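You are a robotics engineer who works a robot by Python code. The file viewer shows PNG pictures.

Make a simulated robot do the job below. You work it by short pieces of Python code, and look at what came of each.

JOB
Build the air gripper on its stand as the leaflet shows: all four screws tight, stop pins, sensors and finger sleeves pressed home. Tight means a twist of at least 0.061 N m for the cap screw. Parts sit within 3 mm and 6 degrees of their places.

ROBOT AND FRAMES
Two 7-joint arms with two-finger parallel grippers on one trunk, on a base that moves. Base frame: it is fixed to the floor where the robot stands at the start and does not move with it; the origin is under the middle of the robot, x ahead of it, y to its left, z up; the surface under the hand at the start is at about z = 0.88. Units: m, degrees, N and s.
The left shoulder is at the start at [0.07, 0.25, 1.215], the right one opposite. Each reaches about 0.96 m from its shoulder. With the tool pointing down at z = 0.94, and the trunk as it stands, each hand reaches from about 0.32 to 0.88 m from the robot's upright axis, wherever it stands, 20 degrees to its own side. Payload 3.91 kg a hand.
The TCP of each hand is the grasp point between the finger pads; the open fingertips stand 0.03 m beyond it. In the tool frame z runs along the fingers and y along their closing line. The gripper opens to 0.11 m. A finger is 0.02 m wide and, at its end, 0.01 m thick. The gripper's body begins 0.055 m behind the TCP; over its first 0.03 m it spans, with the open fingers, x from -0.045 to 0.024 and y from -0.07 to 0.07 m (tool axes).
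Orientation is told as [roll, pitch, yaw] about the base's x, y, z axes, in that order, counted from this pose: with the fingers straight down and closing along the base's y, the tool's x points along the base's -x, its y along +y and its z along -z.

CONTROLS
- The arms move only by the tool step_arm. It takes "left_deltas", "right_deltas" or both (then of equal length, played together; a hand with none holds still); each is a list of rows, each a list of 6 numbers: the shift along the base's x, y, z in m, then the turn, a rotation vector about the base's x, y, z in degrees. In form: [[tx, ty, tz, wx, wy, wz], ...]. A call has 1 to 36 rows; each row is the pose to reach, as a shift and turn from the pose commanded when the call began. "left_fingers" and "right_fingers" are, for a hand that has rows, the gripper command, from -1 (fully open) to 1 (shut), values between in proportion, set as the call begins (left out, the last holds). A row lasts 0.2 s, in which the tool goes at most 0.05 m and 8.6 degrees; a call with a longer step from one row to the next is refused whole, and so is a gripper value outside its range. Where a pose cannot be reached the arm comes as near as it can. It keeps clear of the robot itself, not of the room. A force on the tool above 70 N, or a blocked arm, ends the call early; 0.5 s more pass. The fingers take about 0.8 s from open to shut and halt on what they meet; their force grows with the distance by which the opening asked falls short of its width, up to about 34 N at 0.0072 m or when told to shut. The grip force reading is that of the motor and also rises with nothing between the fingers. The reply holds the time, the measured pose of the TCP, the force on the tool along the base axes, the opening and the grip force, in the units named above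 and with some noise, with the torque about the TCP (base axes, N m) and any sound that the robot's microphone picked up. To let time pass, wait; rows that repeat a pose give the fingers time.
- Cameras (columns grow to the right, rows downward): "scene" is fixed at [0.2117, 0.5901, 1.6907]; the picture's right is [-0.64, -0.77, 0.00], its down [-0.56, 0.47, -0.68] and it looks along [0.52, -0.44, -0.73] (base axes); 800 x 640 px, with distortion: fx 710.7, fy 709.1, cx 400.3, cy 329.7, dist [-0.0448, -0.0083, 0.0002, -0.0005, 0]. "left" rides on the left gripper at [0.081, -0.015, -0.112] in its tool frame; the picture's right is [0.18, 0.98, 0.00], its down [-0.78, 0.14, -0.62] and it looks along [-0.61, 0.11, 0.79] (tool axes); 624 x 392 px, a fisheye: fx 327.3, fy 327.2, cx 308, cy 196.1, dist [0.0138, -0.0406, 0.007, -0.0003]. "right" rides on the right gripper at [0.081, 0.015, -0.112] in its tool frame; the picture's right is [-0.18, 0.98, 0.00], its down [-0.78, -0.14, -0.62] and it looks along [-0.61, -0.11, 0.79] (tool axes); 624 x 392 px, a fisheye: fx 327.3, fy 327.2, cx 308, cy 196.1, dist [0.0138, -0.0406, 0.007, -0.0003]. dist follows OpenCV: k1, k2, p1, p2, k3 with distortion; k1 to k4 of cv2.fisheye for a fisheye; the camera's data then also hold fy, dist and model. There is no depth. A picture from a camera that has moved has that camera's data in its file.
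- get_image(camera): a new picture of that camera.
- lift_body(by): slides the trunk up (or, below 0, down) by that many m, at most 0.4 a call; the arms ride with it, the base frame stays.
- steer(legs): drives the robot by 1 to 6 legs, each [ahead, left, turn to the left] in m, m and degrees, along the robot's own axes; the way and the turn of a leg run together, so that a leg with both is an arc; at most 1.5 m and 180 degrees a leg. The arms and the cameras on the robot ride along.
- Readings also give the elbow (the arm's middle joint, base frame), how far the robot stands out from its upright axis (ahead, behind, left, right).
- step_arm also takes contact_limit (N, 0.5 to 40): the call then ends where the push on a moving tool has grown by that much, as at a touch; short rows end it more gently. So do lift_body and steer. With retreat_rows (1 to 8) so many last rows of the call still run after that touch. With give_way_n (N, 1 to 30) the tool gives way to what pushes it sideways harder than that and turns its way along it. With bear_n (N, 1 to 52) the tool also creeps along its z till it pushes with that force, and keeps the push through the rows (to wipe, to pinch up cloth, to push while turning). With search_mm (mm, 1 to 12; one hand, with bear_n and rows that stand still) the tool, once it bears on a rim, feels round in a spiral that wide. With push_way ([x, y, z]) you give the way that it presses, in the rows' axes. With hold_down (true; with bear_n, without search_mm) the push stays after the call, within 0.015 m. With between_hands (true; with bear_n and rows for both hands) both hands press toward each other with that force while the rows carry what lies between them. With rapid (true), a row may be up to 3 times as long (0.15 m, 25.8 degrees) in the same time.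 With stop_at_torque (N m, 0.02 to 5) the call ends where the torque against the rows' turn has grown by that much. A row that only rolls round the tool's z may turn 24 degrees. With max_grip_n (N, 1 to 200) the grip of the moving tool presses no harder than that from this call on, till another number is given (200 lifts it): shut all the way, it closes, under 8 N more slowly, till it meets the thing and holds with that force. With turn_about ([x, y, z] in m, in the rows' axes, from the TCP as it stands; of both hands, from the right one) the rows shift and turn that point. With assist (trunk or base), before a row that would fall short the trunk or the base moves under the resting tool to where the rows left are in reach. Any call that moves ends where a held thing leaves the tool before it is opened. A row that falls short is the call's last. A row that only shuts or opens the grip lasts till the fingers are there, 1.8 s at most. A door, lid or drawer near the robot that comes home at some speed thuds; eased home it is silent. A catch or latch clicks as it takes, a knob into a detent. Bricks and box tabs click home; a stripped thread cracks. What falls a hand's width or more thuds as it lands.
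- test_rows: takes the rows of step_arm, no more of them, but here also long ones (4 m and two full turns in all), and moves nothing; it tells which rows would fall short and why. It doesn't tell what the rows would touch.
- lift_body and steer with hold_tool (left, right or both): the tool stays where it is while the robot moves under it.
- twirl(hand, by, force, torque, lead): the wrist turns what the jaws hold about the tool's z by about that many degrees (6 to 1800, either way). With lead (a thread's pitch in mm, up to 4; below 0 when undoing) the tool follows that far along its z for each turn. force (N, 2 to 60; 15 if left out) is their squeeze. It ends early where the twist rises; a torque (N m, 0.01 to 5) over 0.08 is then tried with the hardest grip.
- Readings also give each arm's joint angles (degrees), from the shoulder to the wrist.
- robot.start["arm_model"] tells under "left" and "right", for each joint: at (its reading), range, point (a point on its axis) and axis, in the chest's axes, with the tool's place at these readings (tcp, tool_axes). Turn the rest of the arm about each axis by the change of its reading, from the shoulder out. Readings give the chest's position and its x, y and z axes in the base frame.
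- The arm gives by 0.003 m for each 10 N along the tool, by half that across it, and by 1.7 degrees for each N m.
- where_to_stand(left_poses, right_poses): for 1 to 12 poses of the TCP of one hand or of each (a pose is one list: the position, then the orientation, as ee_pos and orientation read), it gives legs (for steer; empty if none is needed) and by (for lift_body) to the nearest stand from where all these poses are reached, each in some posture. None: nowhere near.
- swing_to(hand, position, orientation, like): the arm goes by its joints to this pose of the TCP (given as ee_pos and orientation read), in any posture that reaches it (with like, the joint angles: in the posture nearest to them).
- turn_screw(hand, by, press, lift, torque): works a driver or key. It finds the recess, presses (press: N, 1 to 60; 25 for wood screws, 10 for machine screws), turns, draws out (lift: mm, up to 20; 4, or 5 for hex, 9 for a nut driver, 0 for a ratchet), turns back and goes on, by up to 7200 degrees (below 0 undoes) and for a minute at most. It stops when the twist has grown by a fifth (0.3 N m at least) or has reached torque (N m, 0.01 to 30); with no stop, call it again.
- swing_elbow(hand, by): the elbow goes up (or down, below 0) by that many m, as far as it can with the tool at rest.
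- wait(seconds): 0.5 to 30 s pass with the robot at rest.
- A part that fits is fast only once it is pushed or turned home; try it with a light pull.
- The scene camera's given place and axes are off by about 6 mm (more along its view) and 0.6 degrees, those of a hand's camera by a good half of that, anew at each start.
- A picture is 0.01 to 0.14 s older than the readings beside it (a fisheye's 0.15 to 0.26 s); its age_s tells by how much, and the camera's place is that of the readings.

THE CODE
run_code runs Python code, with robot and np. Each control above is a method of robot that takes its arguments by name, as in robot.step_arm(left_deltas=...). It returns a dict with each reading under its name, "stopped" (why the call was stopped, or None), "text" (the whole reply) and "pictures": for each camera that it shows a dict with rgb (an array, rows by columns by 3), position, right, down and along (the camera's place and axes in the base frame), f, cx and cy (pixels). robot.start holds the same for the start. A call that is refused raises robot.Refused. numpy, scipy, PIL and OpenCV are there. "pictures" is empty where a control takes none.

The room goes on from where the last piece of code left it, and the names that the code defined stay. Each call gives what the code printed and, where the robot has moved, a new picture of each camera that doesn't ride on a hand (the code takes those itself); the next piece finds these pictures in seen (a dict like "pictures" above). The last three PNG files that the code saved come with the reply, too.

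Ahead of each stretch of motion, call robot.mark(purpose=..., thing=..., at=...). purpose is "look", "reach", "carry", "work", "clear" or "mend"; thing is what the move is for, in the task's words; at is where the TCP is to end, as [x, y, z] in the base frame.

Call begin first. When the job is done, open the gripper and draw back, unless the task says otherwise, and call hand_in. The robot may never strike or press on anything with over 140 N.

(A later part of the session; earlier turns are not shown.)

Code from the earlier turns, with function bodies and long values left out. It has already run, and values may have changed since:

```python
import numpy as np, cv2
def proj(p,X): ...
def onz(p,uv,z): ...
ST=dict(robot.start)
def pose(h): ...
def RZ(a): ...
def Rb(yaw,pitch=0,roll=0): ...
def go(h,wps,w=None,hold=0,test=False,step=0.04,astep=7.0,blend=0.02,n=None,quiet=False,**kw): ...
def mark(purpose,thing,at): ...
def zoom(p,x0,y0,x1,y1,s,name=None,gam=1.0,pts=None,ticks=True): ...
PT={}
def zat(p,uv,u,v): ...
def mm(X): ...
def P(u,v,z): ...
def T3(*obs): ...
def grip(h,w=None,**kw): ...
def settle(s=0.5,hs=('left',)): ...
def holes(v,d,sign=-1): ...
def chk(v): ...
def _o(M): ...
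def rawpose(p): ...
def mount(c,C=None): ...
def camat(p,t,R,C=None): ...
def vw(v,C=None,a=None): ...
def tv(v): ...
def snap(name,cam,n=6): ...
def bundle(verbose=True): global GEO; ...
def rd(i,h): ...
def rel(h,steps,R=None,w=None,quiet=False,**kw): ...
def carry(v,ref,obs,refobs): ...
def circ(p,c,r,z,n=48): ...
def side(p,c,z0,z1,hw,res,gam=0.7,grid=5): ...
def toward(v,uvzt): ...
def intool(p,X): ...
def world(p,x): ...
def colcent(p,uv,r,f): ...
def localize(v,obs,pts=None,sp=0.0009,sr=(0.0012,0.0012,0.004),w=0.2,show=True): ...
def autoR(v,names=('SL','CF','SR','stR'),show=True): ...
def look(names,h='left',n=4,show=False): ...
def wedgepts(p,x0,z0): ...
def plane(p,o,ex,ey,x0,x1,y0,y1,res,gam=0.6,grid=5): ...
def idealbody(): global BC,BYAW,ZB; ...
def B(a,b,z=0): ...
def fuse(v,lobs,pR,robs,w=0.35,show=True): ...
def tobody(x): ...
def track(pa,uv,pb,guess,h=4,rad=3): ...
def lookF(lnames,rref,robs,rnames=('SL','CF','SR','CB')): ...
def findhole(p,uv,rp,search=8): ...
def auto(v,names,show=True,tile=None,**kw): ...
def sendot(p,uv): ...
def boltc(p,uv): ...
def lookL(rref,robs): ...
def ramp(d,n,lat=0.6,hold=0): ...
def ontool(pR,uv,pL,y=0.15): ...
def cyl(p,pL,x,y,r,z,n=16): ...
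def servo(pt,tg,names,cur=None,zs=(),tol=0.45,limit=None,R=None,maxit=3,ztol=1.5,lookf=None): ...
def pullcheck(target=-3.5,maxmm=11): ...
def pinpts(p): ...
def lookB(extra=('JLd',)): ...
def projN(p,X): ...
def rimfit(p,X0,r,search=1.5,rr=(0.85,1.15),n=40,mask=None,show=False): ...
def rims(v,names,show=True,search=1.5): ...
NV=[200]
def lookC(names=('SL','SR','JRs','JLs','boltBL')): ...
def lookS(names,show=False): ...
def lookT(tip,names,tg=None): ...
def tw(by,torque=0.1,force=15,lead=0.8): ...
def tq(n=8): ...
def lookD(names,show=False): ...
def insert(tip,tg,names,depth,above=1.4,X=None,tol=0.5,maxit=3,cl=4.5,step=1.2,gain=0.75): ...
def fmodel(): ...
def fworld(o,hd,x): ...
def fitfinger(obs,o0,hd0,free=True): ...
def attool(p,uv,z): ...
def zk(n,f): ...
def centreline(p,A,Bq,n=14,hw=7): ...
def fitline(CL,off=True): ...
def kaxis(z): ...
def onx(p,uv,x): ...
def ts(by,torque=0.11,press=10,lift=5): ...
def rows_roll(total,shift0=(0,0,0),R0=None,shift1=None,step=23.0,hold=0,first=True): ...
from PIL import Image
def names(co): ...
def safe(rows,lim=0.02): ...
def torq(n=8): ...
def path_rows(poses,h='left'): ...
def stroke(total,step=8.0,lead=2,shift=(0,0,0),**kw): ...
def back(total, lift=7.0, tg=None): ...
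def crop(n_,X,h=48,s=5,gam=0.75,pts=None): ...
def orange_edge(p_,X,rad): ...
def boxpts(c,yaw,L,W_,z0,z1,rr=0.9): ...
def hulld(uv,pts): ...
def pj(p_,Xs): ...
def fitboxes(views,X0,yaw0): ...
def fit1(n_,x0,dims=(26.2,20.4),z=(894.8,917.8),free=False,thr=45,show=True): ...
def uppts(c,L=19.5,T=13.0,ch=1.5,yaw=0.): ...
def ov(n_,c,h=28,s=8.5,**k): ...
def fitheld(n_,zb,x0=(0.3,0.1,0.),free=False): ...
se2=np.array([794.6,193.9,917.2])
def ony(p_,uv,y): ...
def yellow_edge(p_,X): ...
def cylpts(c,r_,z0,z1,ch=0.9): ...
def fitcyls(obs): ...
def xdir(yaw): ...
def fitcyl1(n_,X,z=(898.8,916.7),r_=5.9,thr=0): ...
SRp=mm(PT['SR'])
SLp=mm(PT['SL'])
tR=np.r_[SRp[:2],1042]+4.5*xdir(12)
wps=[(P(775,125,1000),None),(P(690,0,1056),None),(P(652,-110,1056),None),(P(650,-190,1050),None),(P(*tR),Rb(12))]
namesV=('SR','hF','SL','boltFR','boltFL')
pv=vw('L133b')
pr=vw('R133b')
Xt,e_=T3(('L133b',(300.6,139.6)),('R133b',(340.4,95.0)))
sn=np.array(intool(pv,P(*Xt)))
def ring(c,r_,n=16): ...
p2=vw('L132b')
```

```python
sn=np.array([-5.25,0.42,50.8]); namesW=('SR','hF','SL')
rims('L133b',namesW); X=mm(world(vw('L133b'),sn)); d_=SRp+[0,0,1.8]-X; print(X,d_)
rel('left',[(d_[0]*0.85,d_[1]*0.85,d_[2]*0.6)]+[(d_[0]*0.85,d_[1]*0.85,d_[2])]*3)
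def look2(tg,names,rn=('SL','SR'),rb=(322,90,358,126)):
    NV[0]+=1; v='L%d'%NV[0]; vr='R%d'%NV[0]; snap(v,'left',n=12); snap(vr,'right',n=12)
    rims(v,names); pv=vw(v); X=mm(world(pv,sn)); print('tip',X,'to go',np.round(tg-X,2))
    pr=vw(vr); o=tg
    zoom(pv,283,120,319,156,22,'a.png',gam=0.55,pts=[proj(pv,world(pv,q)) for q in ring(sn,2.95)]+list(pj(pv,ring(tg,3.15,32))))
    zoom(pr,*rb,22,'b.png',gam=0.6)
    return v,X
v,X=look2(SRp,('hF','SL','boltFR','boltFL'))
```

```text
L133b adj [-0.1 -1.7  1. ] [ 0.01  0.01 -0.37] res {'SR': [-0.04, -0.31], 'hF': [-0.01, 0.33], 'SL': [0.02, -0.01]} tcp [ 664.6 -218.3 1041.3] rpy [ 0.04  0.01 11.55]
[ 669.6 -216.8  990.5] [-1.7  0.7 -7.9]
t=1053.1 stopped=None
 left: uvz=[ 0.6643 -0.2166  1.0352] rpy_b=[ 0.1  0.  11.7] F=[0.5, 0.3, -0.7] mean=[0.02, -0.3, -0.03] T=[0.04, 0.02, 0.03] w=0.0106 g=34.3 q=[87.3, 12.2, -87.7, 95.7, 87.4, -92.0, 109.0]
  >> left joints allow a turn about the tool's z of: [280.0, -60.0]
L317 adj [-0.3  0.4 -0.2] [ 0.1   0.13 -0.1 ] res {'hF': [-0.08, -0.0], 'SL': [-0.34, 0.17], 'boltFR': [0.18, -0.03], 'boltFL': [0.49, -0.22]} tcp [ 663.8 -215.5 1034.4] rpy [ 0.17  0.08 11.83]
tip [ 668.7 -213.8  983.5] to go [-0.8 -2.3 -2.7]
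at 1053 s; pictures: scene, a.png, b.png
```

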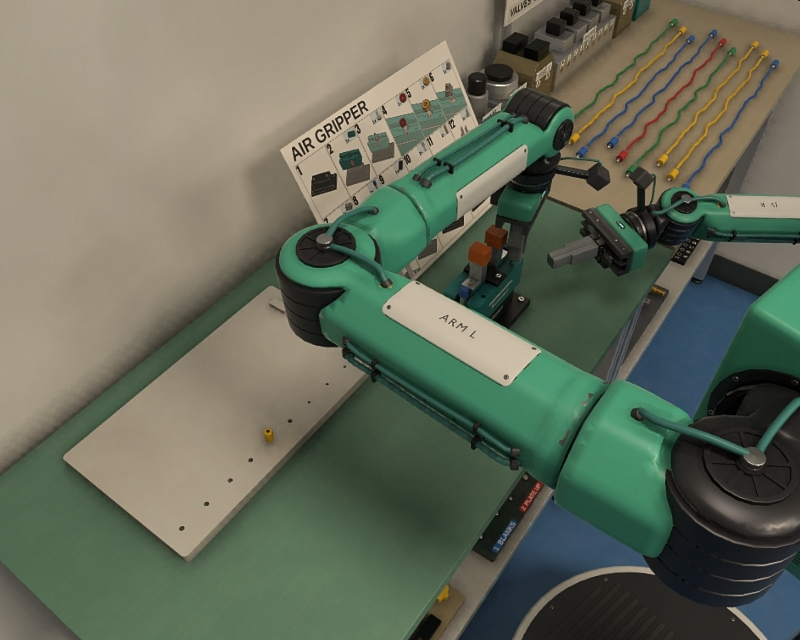

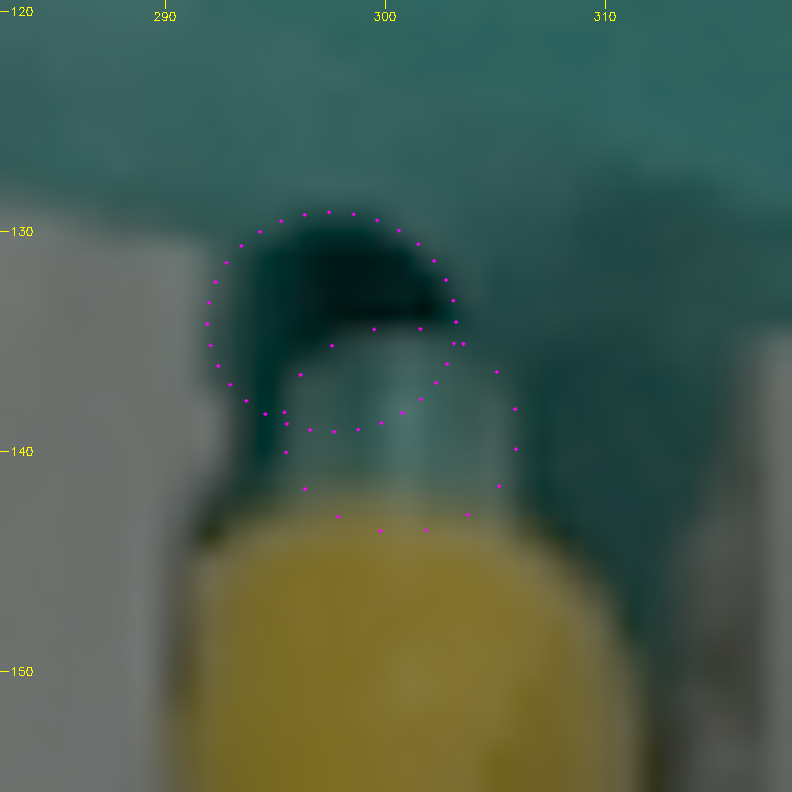

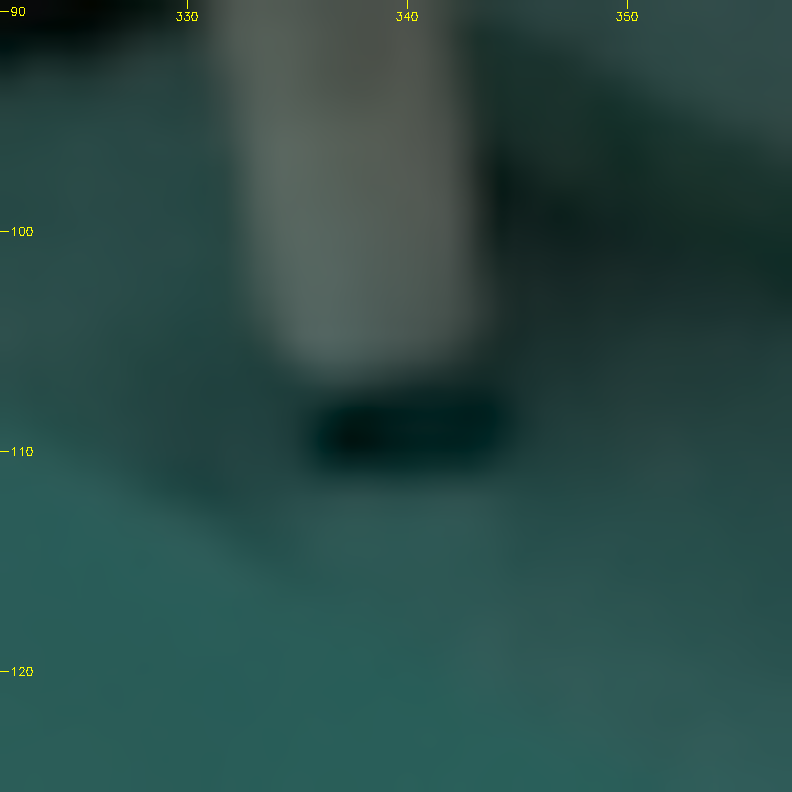

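```python
tgR=np.array([668.25,-215.8,980.85]); namesX=('hF','SL','boltFR','boltFL')
rel('left',[(-0.35,-1.65,-1.0)]*3)
v,X=look2(tgR,namesX)
```

```text
t=1053.9 stopped=None
 left: uvz=[ 0.6635 -0.2183  1.0333] rpy_b=[ 0.1  0.  11.7] F=[0.4, 1.0, -1.1] mean=[-0.29, 0.09, 0.25] T=[0.0, 0.03, -0.02] w=0.0106 g=34.2 q=[87.2, 11.9, -87.8, 95.5, 87.3, -91.9, 109.1]
  >> left joints allow a turn about the tool's z of: [280.0, -60.0]
L318 adj [-0.4  0.5  0. ] [0.08 0.14 0.01] res {'hF': [-0.06, 0.2], 'SL': [-0.35, -0.04], 'boltFR': [0.15, -0.08], 'boltFL': [0.49, -0.17]} tcp [ 662.9 -217.3 1033.1] rpy [ 0.18  0.13 11.87]
tip [ 667.9 -215.7  982.3] to go [ 0.35 -0.1  -1.45]
at 1054 s; pictures: scene, a.png, b.png
```

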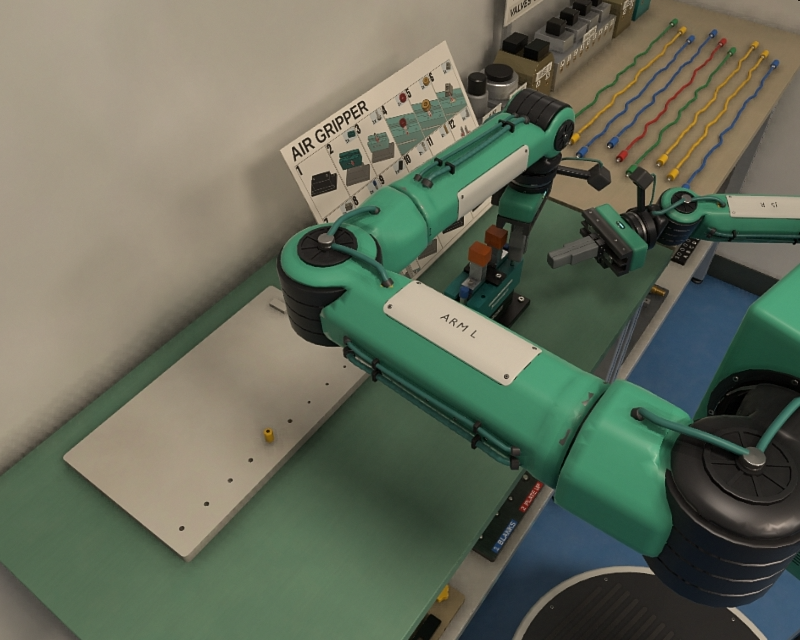

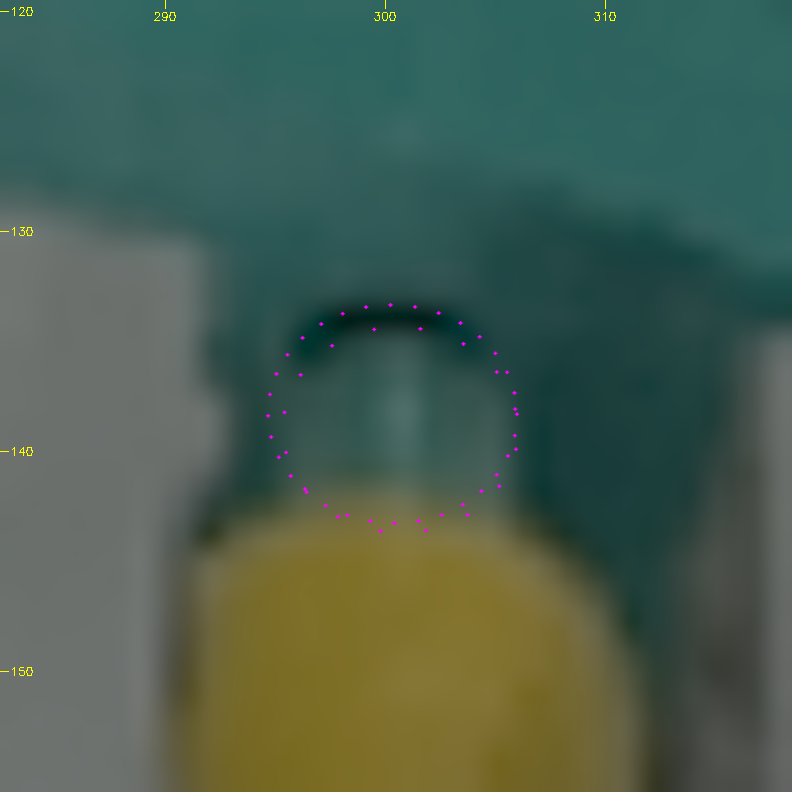

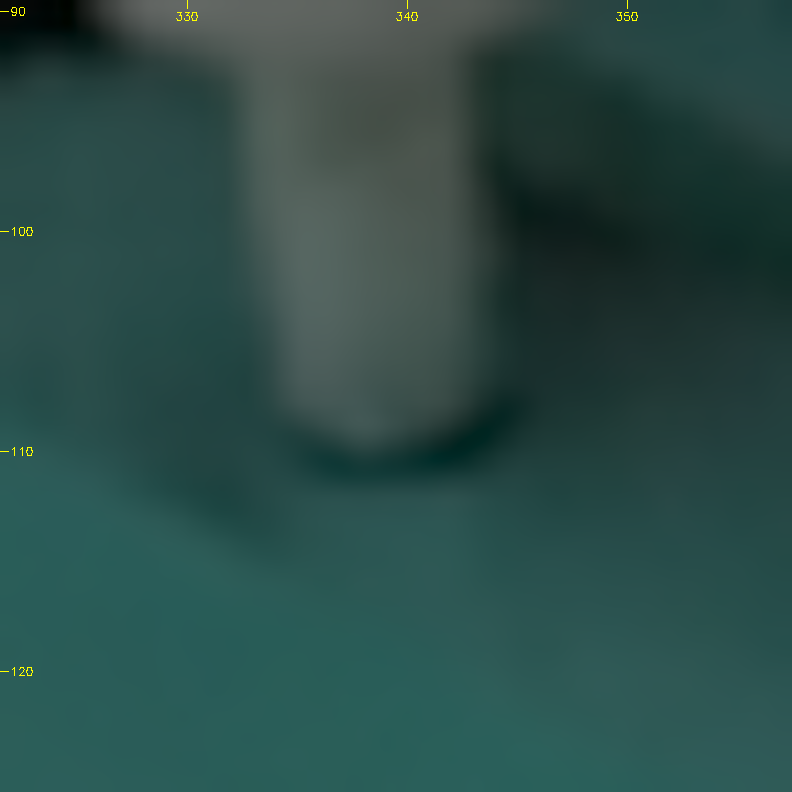

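```python
r=rel('left',[(0.35,-0.15,-z) for z in (0.3,1.0,2.0,3.2,4.5,6.5,8.5,10.5,12.5,14,15.5,17,18.5)],contact_limit=6)
NV[0]+=1; v='L%d'%NV[0]; snap(v,'left',n=8); rims(v,namesX); pv=vw(v); X=mm(world(pv,sn)); print(X, 980.85-X[2])
snap('R135','right',n=8); zoom(vw('R135'),290,50,390,140,9,'b.png',gam=0.7)
zoom(pv,270,100,340,190,10,'a.png',gam=0.7)
```

```text
t=1057.0 stopped=stopped in row 13 (left hand): the force on the tool changed by as much as was asked; the commanded pose now lies on the row's line, as far along as the tool got
 left: uvz=[ 0.6628 -0.2166  1.0177] rpy_b=[ 0.3 -0.1 11.7] F=[-0.2, 1.3, 0.3] mean=None T=[-0.02, 0.02, 0.01] w=0.0106 g=34.1 q=[86.0, 11.8, -88.6, 95.3, 86.0, -91.1, 109.0]
  >> left joints allow a turn about the tool's z of: [280.0, -60.0]
  >> heard: snap
  >> stopped in row 13 (left hand): the force on the tool changed by as much as was asked; the commanded pose now lies on the row's line, as far along as the tool got
L319 adj [ 1.1 -0.8 -0.1] [0.08 0.16 0.01] res {'hF': [-0.1, 0.14], 'SL': [-0.42, 0.05], 'boltFR': [0.17, -0.04], 'boltFL': [0.53, -0.3]} tcp [ 663.5 -217.3 1017.5] rpy [ 0.38  0.17 11.9 ]
[ 668.3 -215.5  966.7] 14.149999999999977
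at 1057 s; pictures: scene, b.png, a.png
```

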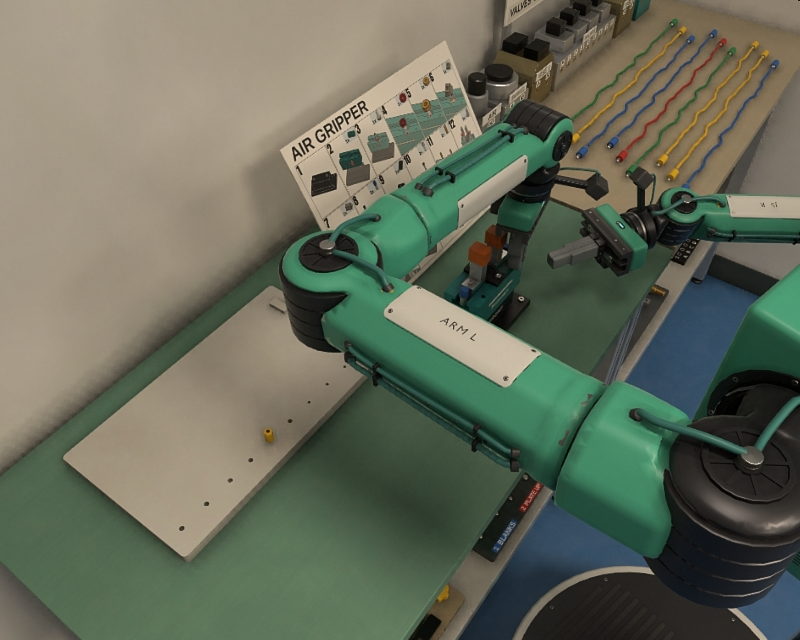

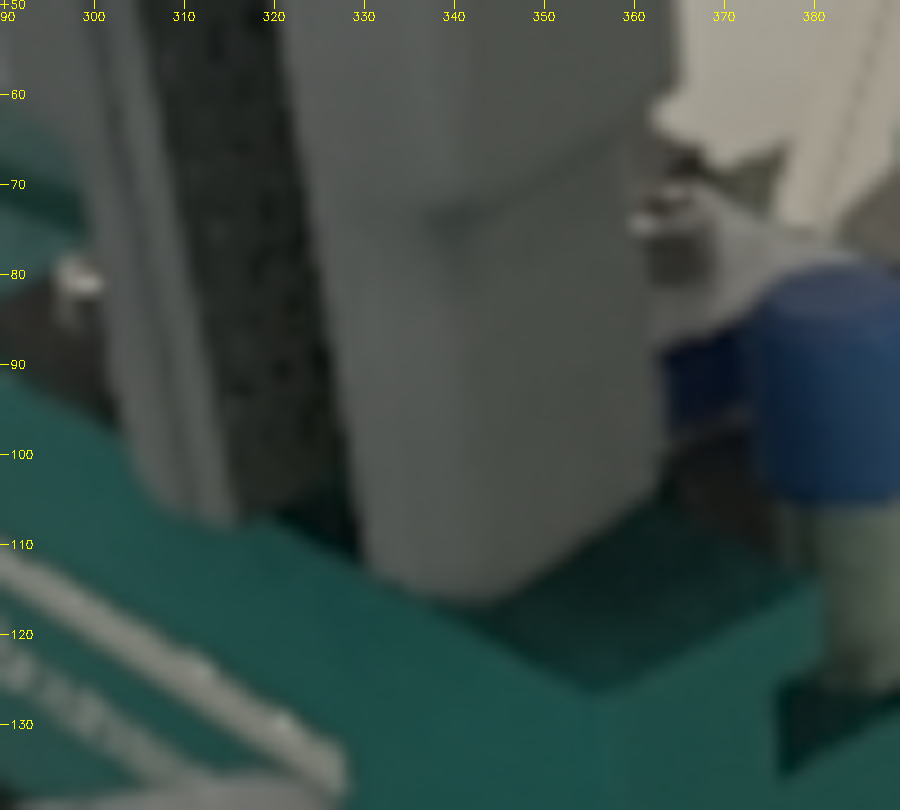

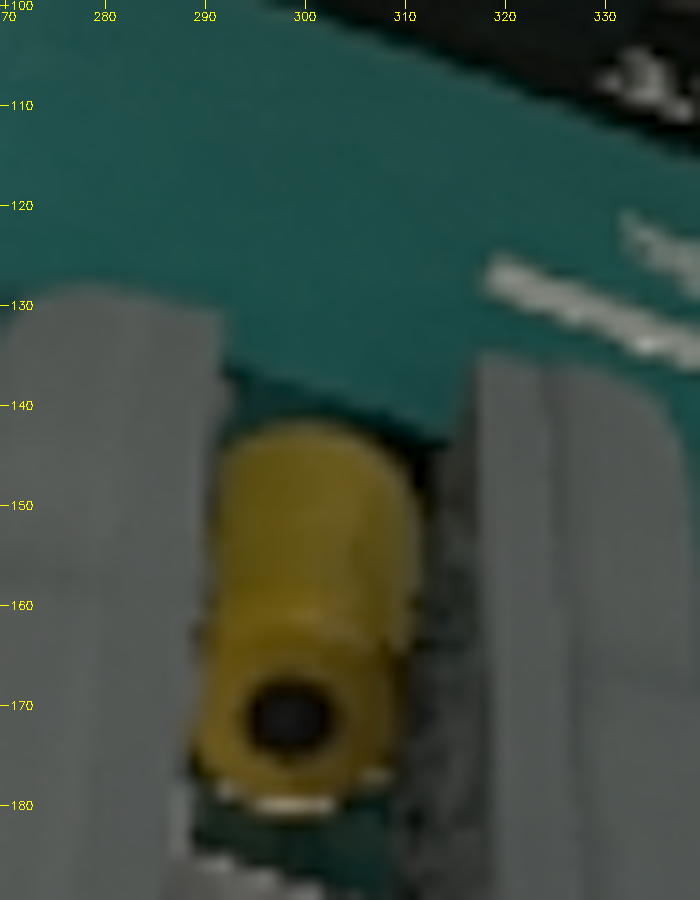

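```python
def press_pull(thing,names,tip,f=15):
    mark('work',thing,pose('left')[0])
    r=rel('left',[(0,0,0)]*7,bear_n=f)
    lookT(tip,names)
    up=ST['left_ft_force'][2]*0.5
    r=rel('left',[(0,0,up*0.35),(0,0,up*0.7),(0,0,up)]+[(0,0,up+0.8)]*3)
    for k in range(3):
        fz=ST['left_mean force'][2]
        if fz>-2.0:
            dz=min((fz+3.0)*0.36,2.0); r=rel('left',[(0,0,dz)]*4)
    return lookT(tip,names)
v,X=press_pull('sensor',namesX,sn)
zoom(vw(v),270,100,340,190,10,'a.png',gam=0.7)
```

```text
t=1058.6 stopped=None
 left: uvz=[ 0.6626 -0.2167  1.0176] rpy_b=[ 0.3 -0.2 11.7] F=[-1.5, 4.2, 13.0] mean=[-1.13, 2.61, 13.81] T=[0.1, 0.05, 0.0] w=0.0106 g=33.7 q=[85.9, 11.7, -88.6, 95.1, 85.8, -91.2, 108.9]
  >> left joints allow a turn about the tool's z of: [280.0, -60.0]
L320 adj [ 1.1 -0.8  0. ] [ 0.04  0.09 -0.03] res {'hF': [-0.04, 0.17], 'SL': [-0.3, -0.02], 'boltFR': [0.11, -0.05], 'boltFL': [0.27, -0.18]} tcp [ 663.3 -217.5 1017.7] rpy [ 0.38 -0.01 11.92]
tip [ 668.3 -215.6  966.9] 
t=1059.9 stopped=None
 left: uvz=[ 0.6628 -0.2165  1.0177] rpy_b=[ 0.1 -0.1 11.7] F=[1.5, -0.9, -2.8] mean=[1.63, -0.76, -3.11] T=[-0.09, 0.05, -0.01] w=0.0106 g=34.1 q=[85.9, 12.0, -88.4, 95.6, 85.9, -91.2, 109.1]
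  >> left joints allow a turn about the tool's z of: [280.0, -60.0]
L321 adj [ 0.5 -0.5  0.7] [0.06 0.17 0.01] res {'hF': [-0.04, 0.19], 'SL': [-0.4, 0.06], 'boltFR': [0.12, -0.08], 'boltFL': [0.4, -0.34]} tcp [ 663.3 -217.4 1017.8] rpy [ 0.24  0.23 11.83]
tip [ 668.1 -215.7  966.9]
at 1060 s; pictures: scene, a.png
```

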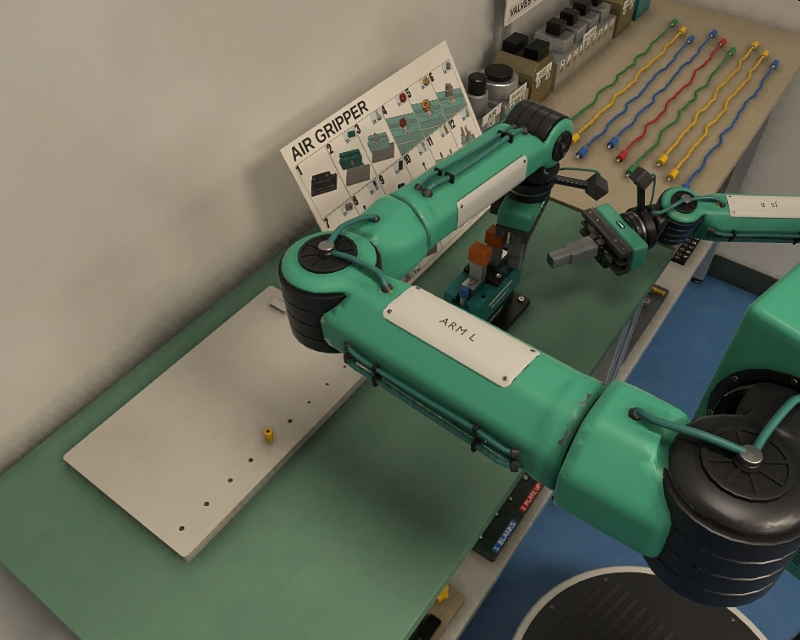

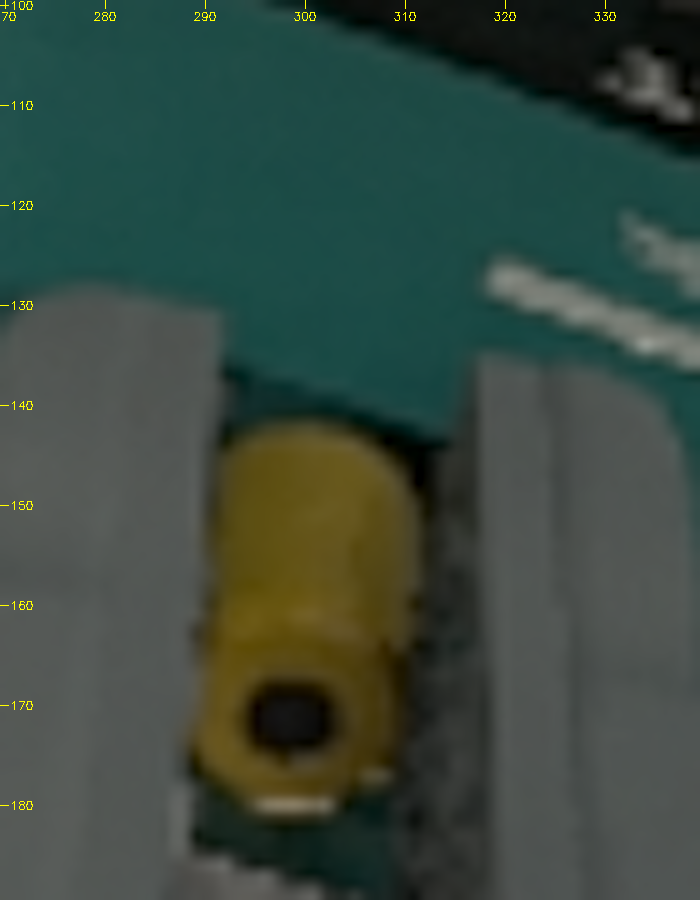

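```python
p0,Rc=pose('left')
mark('clear','sensor',p0+P(-10,0,30))
rel('left',[(0,0,-0.8),(0,0,-0.8),(-0.5,0,5),(-2,0,16),(-9,2,30)],w=0.0195)
g2=np.r_[se2[:2],936.3]+4.5*xdir(-12)
mark('reach','sensor',P(*g2))
go('left',[(P(650,-180,1054),None),(P(652,-110,1056),Rb(8)),(P(690,5,1054),Rb(2)),(P(778,170,1000),Rb(-10)),(P(g2[0],g2[1],958),Rb(-12))],hold=3)
snap('L136b','left',n=10); pv=vw('L136b')
c2=fitcyl1('L136b',se2)
snap('R136b','right',n=8); zoom(vw('R136b'),250,0,430,200,5,'a.png',gam=0.7)
```

```text
t=1061.7 stopped=None
 left: uvz=[ 0.6541 -0.2159  1.0502] rpy_b=[ 0.5 -0.4 11.9] F=[-0.2, -0.4, -0.1] mean=None T=[0.0, -0.01, -0.01] w=0.0197 g=0.0 q=[88.0, 11.9, -86.4, 97.2, 88.0, -93.8, 110.7]
  >> left joints allow a turn about the tool's z of: [280.0, -60.0]
t=1065.6 stopped=None
 left: uvz=[0.7884 0.1955 0.9557] rpy_b=[ -0.5   0.4 -12.1] F=[-0.1, 0.3, -0.4] mean=[0.25, 0.0, -0.05] T=[0.01, 0.0, -0.03] w=0.0197 g=0.0 q=[77.6, 63.9, -87.1, 103.7, 83.2, -83.1, 41.7]
  >> left joints allow a turn about the tool's z of: [210.0, -130.0]
L136b [793.27 193.91] 0.19 87 in tool [-5.7  -0.75 38.84]
at 1066 s; pictures: scene, b.png, a.png
```

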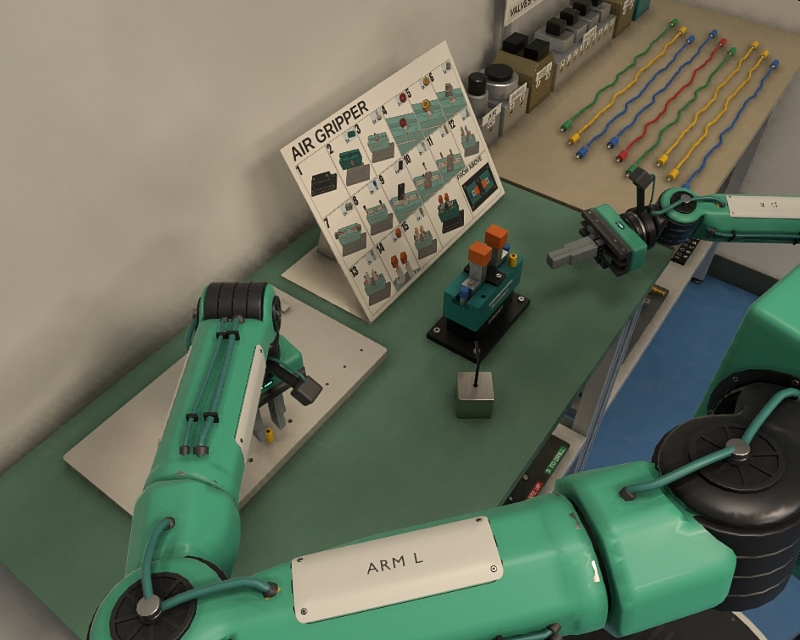

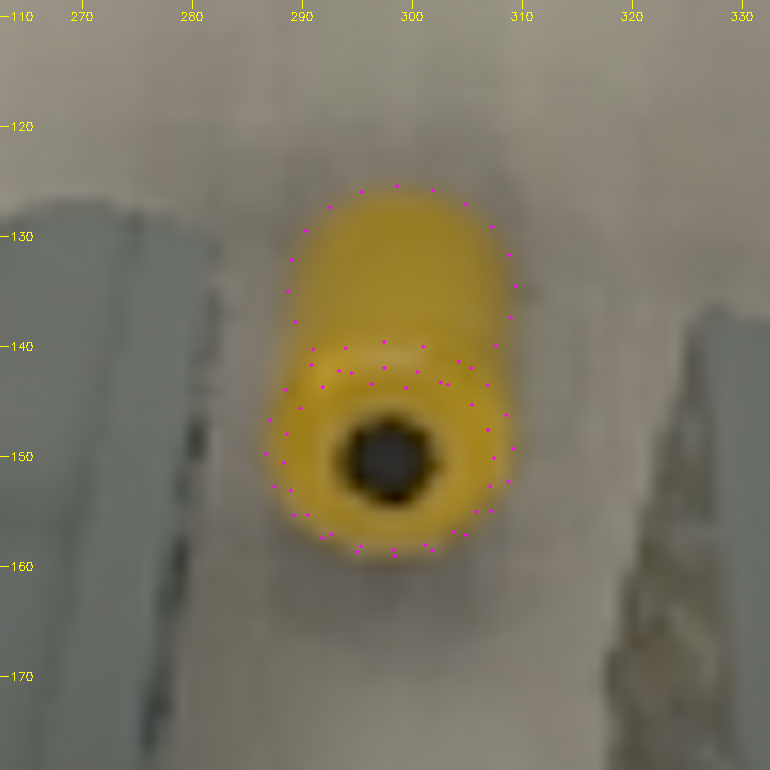

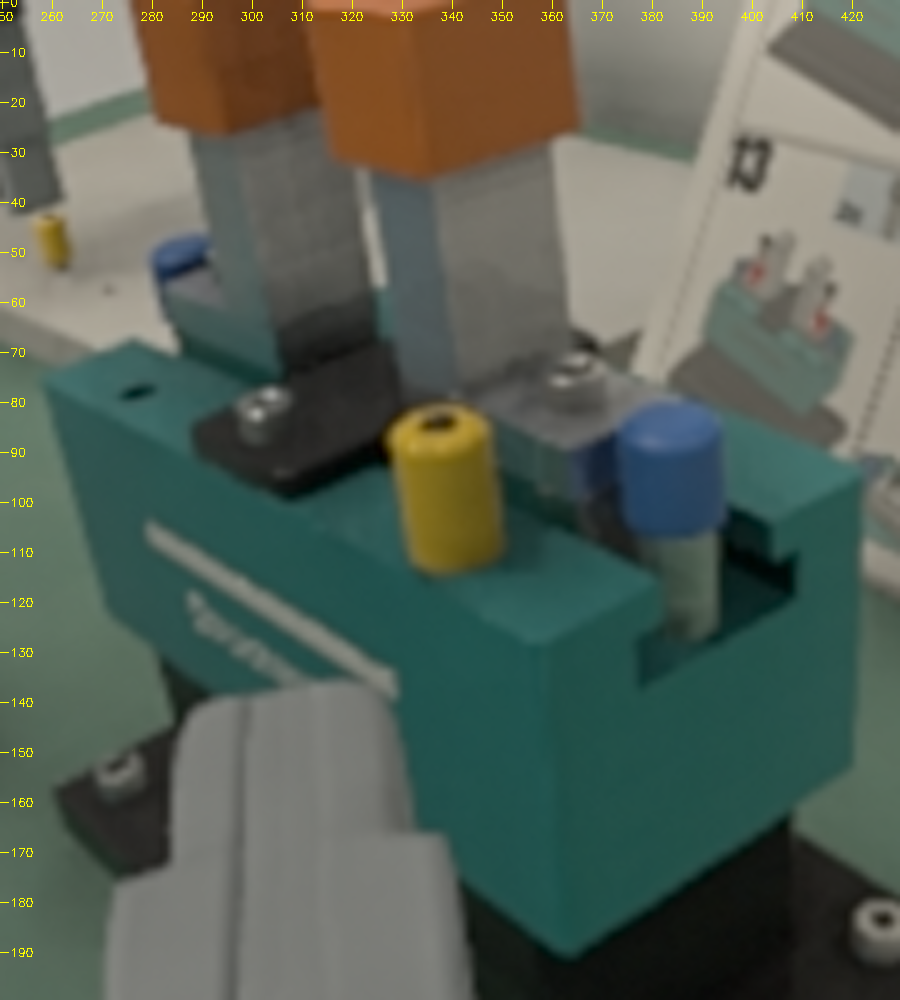

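```python
t0=mm(pv['T'][0]); g_=np.r_[c2,935.6]+4.5*xdir(-12); d_=g_-t0; print(t0,d_)
rel('left',[(d_[0]*0.85,d_[1]*0.85,z) for z in (-7,-15,d_[2],d_[2],d_[2])],R=Rb(-12))
snap('L137b','left',n=10); pv=vw('L137b')
c2=fitcyl1('L137b',np.r_[c2,917],thr=70); print(mm(pv['T'][0]))
```

```text
[788.2 196.1 955.6] [  0.6655  -1.2555 -20.    ]
t=1066.7 stopped=None
 left: uvz=[0.7914 0.1946 0.9354] rpy_b=[  0.1  -0.2 -12.1] F=[-0.1, -1.5, -0.5] mean=[-0.12, -0.03, 0.48] T=[0.03, 0.02, -0.02] w=0.0197 g=0.1 q=[75.8, 63.3, -87.7, 103.2, 81.1, -81.2, 42.2]
  >> left joints allow a turn about the tool's z of: [210.0, -130.0]
L137b [794.83 194.78] 0.17 22 in tool [-3.74  0.87 18.87]
[791.  194.7 935.6]
at 1067 s; pictures: scene, b.png
```

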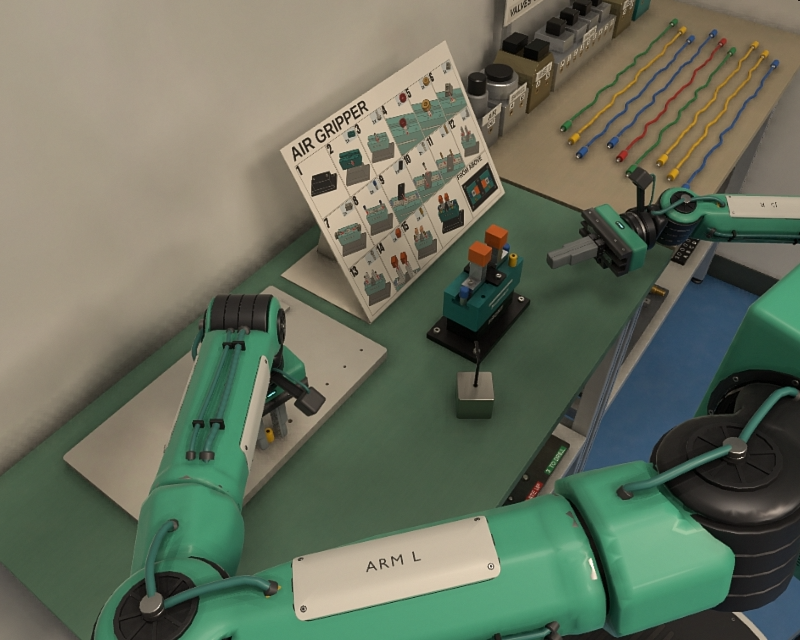

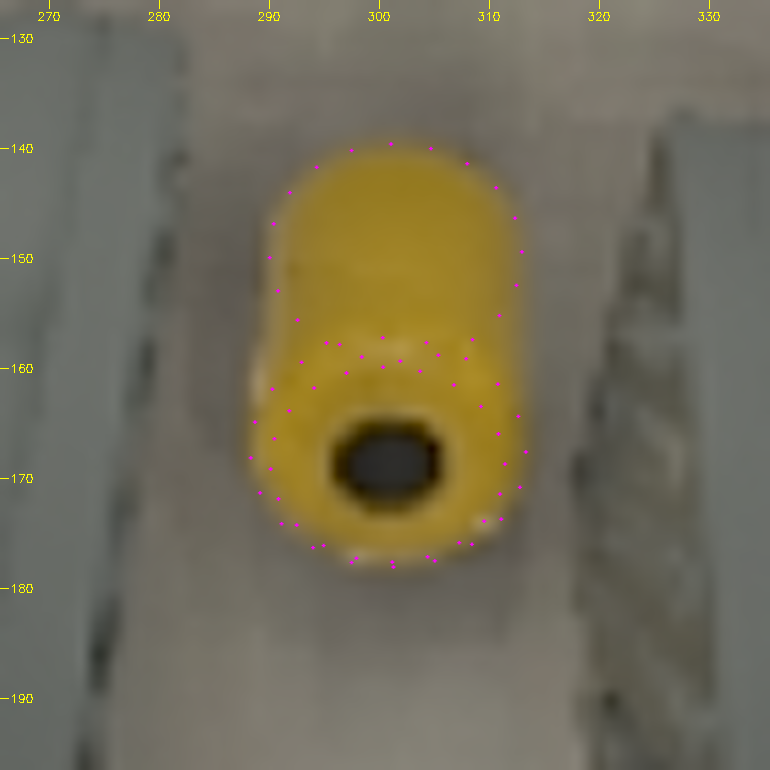

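```python
rel('left',[(-0.45,0.65,0)]*2)
grip('left')
assert 0.009<ST['left_width']<0.013
tL=np.r_[SLp[:2],1042]+4.5*xdir(-12)
mark('carry','sensor',P(tL[0],tL[1],1017))
r=rel('left',[(0,0,3),(0,0,8),(0,0,15),(0,0,26)],contact_limit=8)
snap('L138b','left',n=12); zoom(vw('L138b'),270,110,330,190,11,'b.png',gam=0.7)
print(attool(vw('L138b'),(299.5,169.5),18.9))
```

```text
t=1067.2 stopped=None
 left: uvz=[0.7914 0.1946 0.9355] rpy_b=[  0.1  -0.2 -12.1] F=[-0.4, -0.3, -0.1] mean=None T=[-0.03, -0.01, -0.02] w=0.0197 g=0.1 q=[75.8, 63.3, -87.7, 103.3, 81.1, -81.2, 42.2]
  >> left joints allow a turn about the tool's z of: [210.0, -130.0]
t=1067.8 stopped=None
 left: uvz=[0.7911 0.1948 0.9356] rpy_b=[  0.1  -0.2 -12.1] F=[0.7, 0.5, 0.5] mean=[0.26, 0.28, -0.22] T=[-0.02, -0.01, 0.0] w=0.0104 g=33.9 q=[75.8, 63.4, -87.7, 103.3, 81.1, -81.2, 42.2]
  >> left joints allow a turn about the tool's z of: [210.0, -130.0]
t=1069.3 stopped=None
 left: uvz=[0.7901 0.1945 0.9621] rpy_b=[ -0.   -0.2 -12.1] F=[0.3, -0.4, 0.5] mean=None T=[-0.04, -0.04, 0.02] w=0.0104 g=34.4 q=[79.7, 64.0, -88.4, 104.3, 83.5, -83.6, 42.3]
  >> left joints allow a turn about the tool's z of: [210.0, -130.0]
[-4.1741  0.3301 18.9   ]
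at 1069 s; pictures: scene, b.png
```

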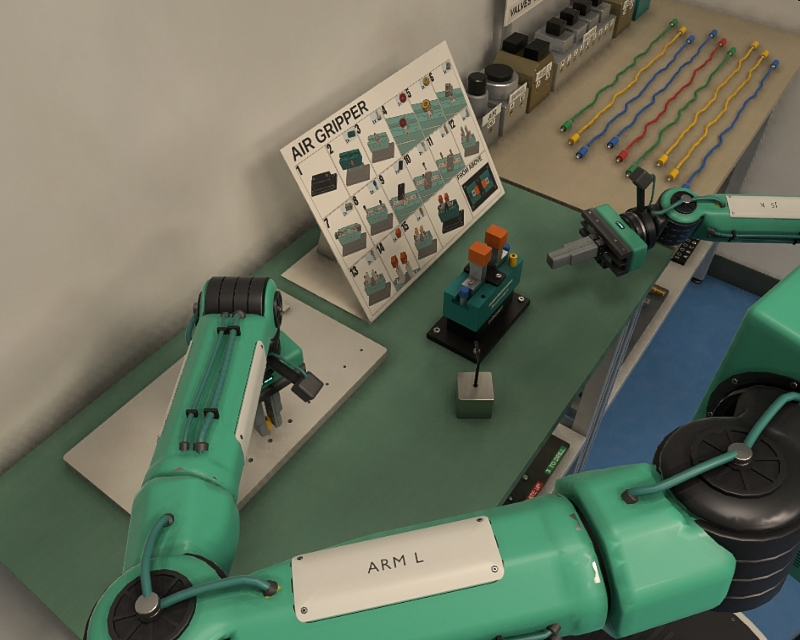

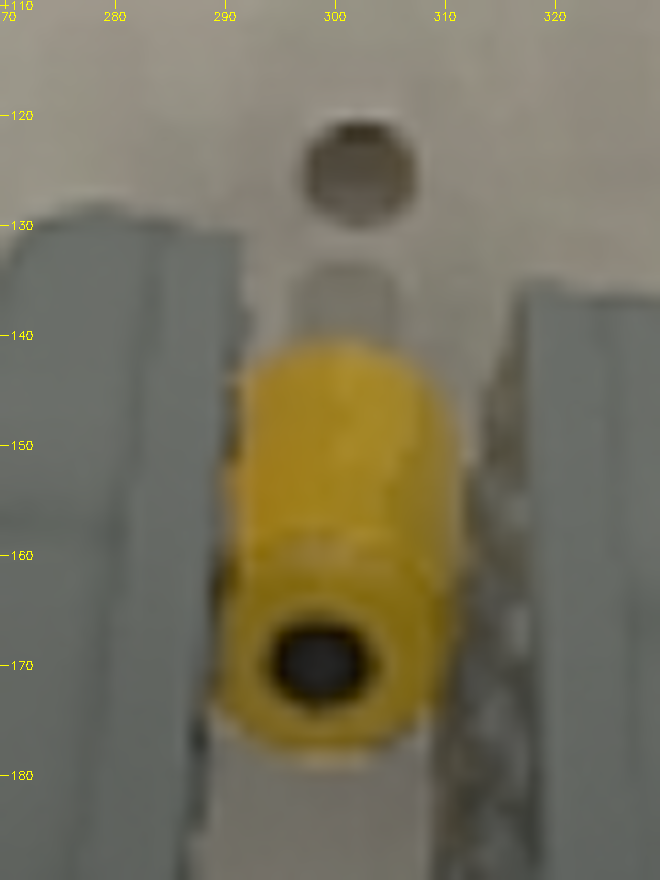

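```python
sn=np.array(attool(vw('L138b'),(300.9,137.8),51.0)); print(sn)
tL=np.r_[SLp[:2],1040]-sn[0]*xdir(-12)
go('left',[(P(775,165,1000),None),(P(690,10,1056),None),(P(660,-90,1052),None),(P(*tL),Rb(-12))],hold=3)
snap('L139b','left',n=16); snap('R139b','right',n=16); pv=vw('L139b')
Image.fromarray(pv['rgb']).resize((1248,784),Image.LANCZOS).save('a.png')
zoom(vw('R139b'),250,40,310,100,14,'b.png',gam=0.7)
zoom(pv,270,100,340,190,10,'c.png',gam=0.7)
```

```text
[-4.513   0.4691 51.    ]
t=1073.0 stopped=None
 left: uvz=[ 0.6641 -0.1322  1.0412] rpy_b=[  0.2  -0.3 -12.1] F=[-0.4, 0.6, -0.3] mean=[0.08, 0.08, -0.28] T=[0.02, 0.01, -0.02] w=0.0104 g=34.0 q=[86.6, 24.2, -86.4, 107.6, 87.3, -93.1, 84.9]
  >> left joints allow a turn about the tool's z of: [250.0, -90.0]
at 1073 s; pictures: scene, a.png, b.png, c.png
```

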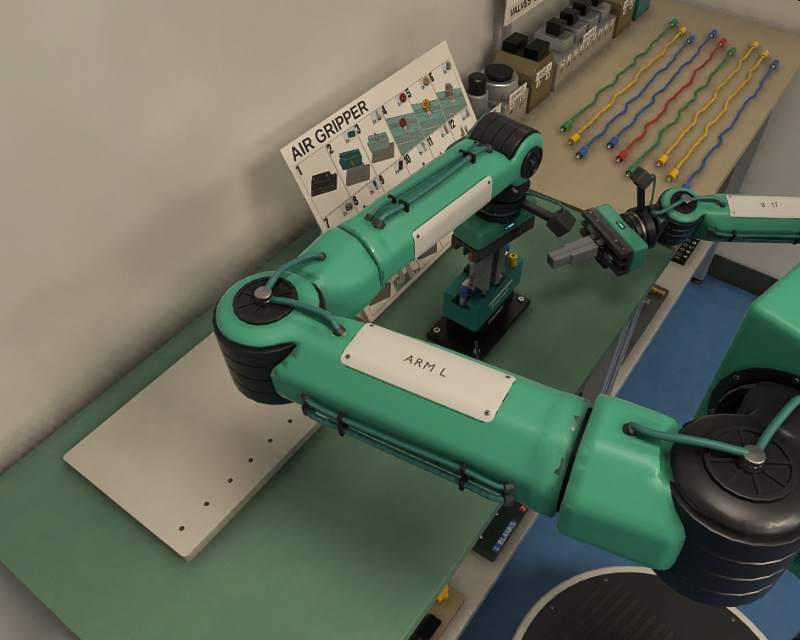

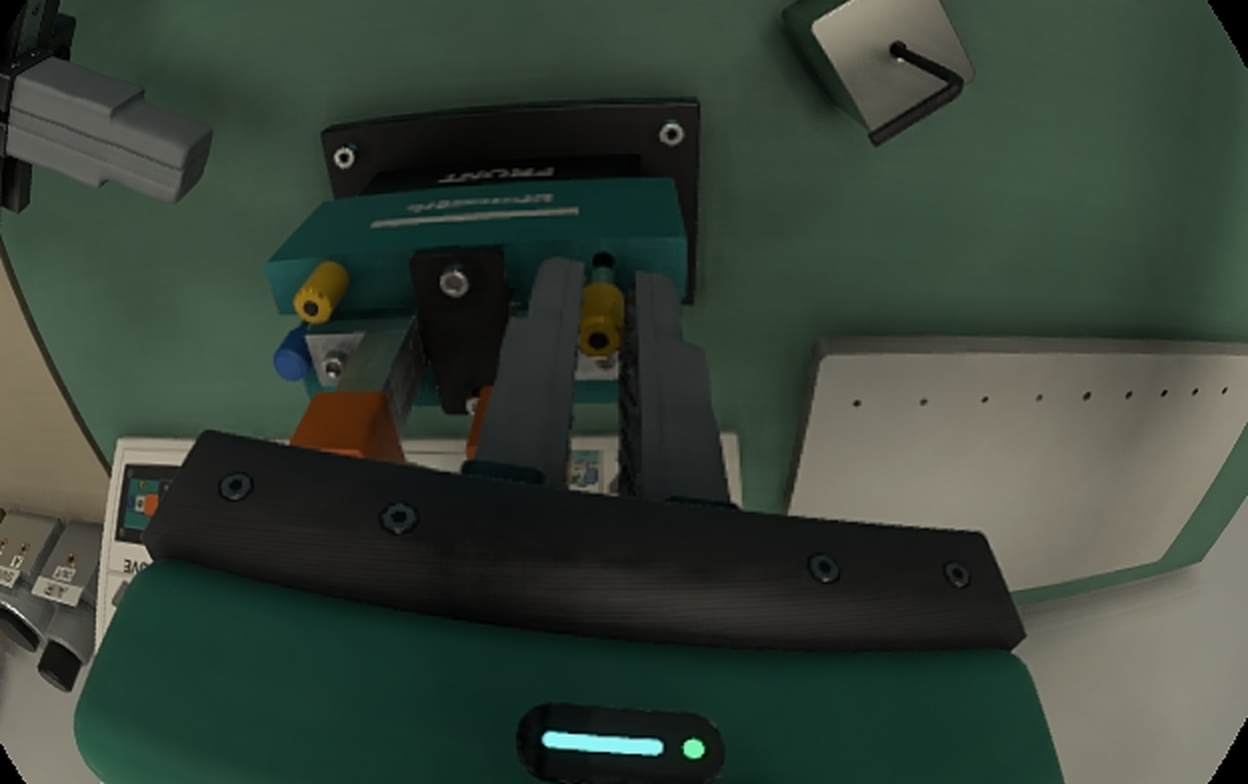

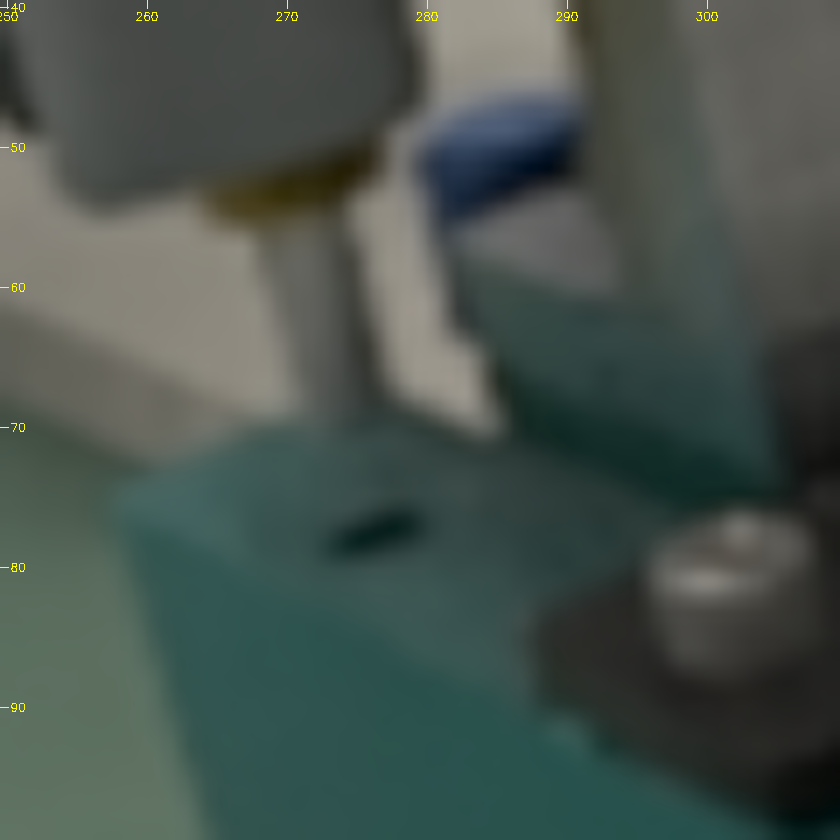

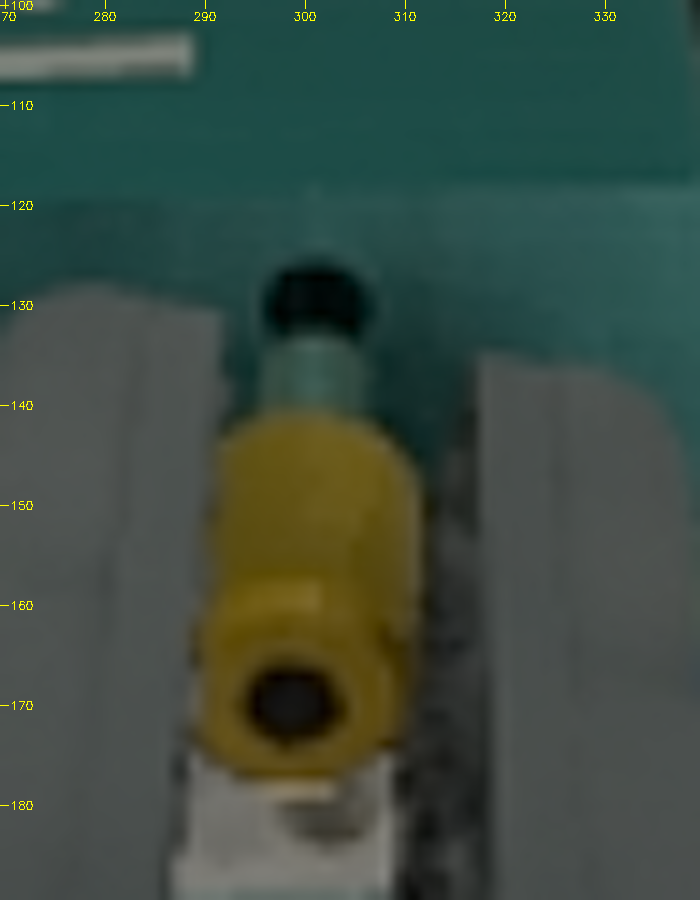

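```python
namesY=('hF','boltFR','boltFL')
rims('L139b',namesY); pv=vw('L139b')
tgL=mm(onz(pv,(301.2,130.4),0.98085)); X=mm(world(pv,sn)); print(tgL,X,SLp)
zoom(pv,283,116,319,152,22,'c.png',gam=0.55,pts=list(pj(pv,ring(tgL,3.15,32))))
d_=tgL+[0,0,1.8]-X
rel('left',[(d_[0]*0.85,d_[1]*0.85,d_[2]*0.6)]+[(d_[0]*0.85,d_[1]*0.85,d_[2])]*3)
v,X=look2(tgL,namesY,rb=(258,58,294,94))
```

```text
L139b adj [-0.9 -0.6  0.8] [0.04 0.04 0.08] res {'hF': [-0.13, 0.13], 'boltFR': [0.13, -0.06], 'boltFL': [0.04, -0.14]} tcp [ 662.9 -131.5 1041.3] rpy [  0.2   -0.13 -11.94]
[ 667.8 -131.9  980.8] [ 667.6 -131.8  990.3] [ 668.1 -132.2  980.9]
t=1073.8 stopped=None
 left: uvz=[ 0.6635 -0.131   1.0331] rpy_b=[  0.2  -0.3 -12.1] F=[0.9, -0.9, 0.2] mean=[0.11, 0.49, -0.02] T=[-0.03, -0.04, 0.01] w=0.0104 g=34.1 q=[86.0, 24.3, -86.8, 107.6, 86.5, -92.7, 84.8]
  >> left joints allow a turn about the tool's z of: [250.0, -90.0]
L322 adj [ 1.  -0.2  1.1] [ 0.07  0.02 -0.01] res {'hF': [-0.17, 0.16], 'boltFR': [0.25, -0.1], 'boltFL': [0.03, -0.07]} tcp [ 663.8 -130.2 1034.2] rpy [  0.12  -0.12 -11.91]
tip [ 668.5 -130.6  983.2] to go [-0.7 -1.3 -2.4]
at 1074 s; pictures: scene, c.png, a.png, b.png
```

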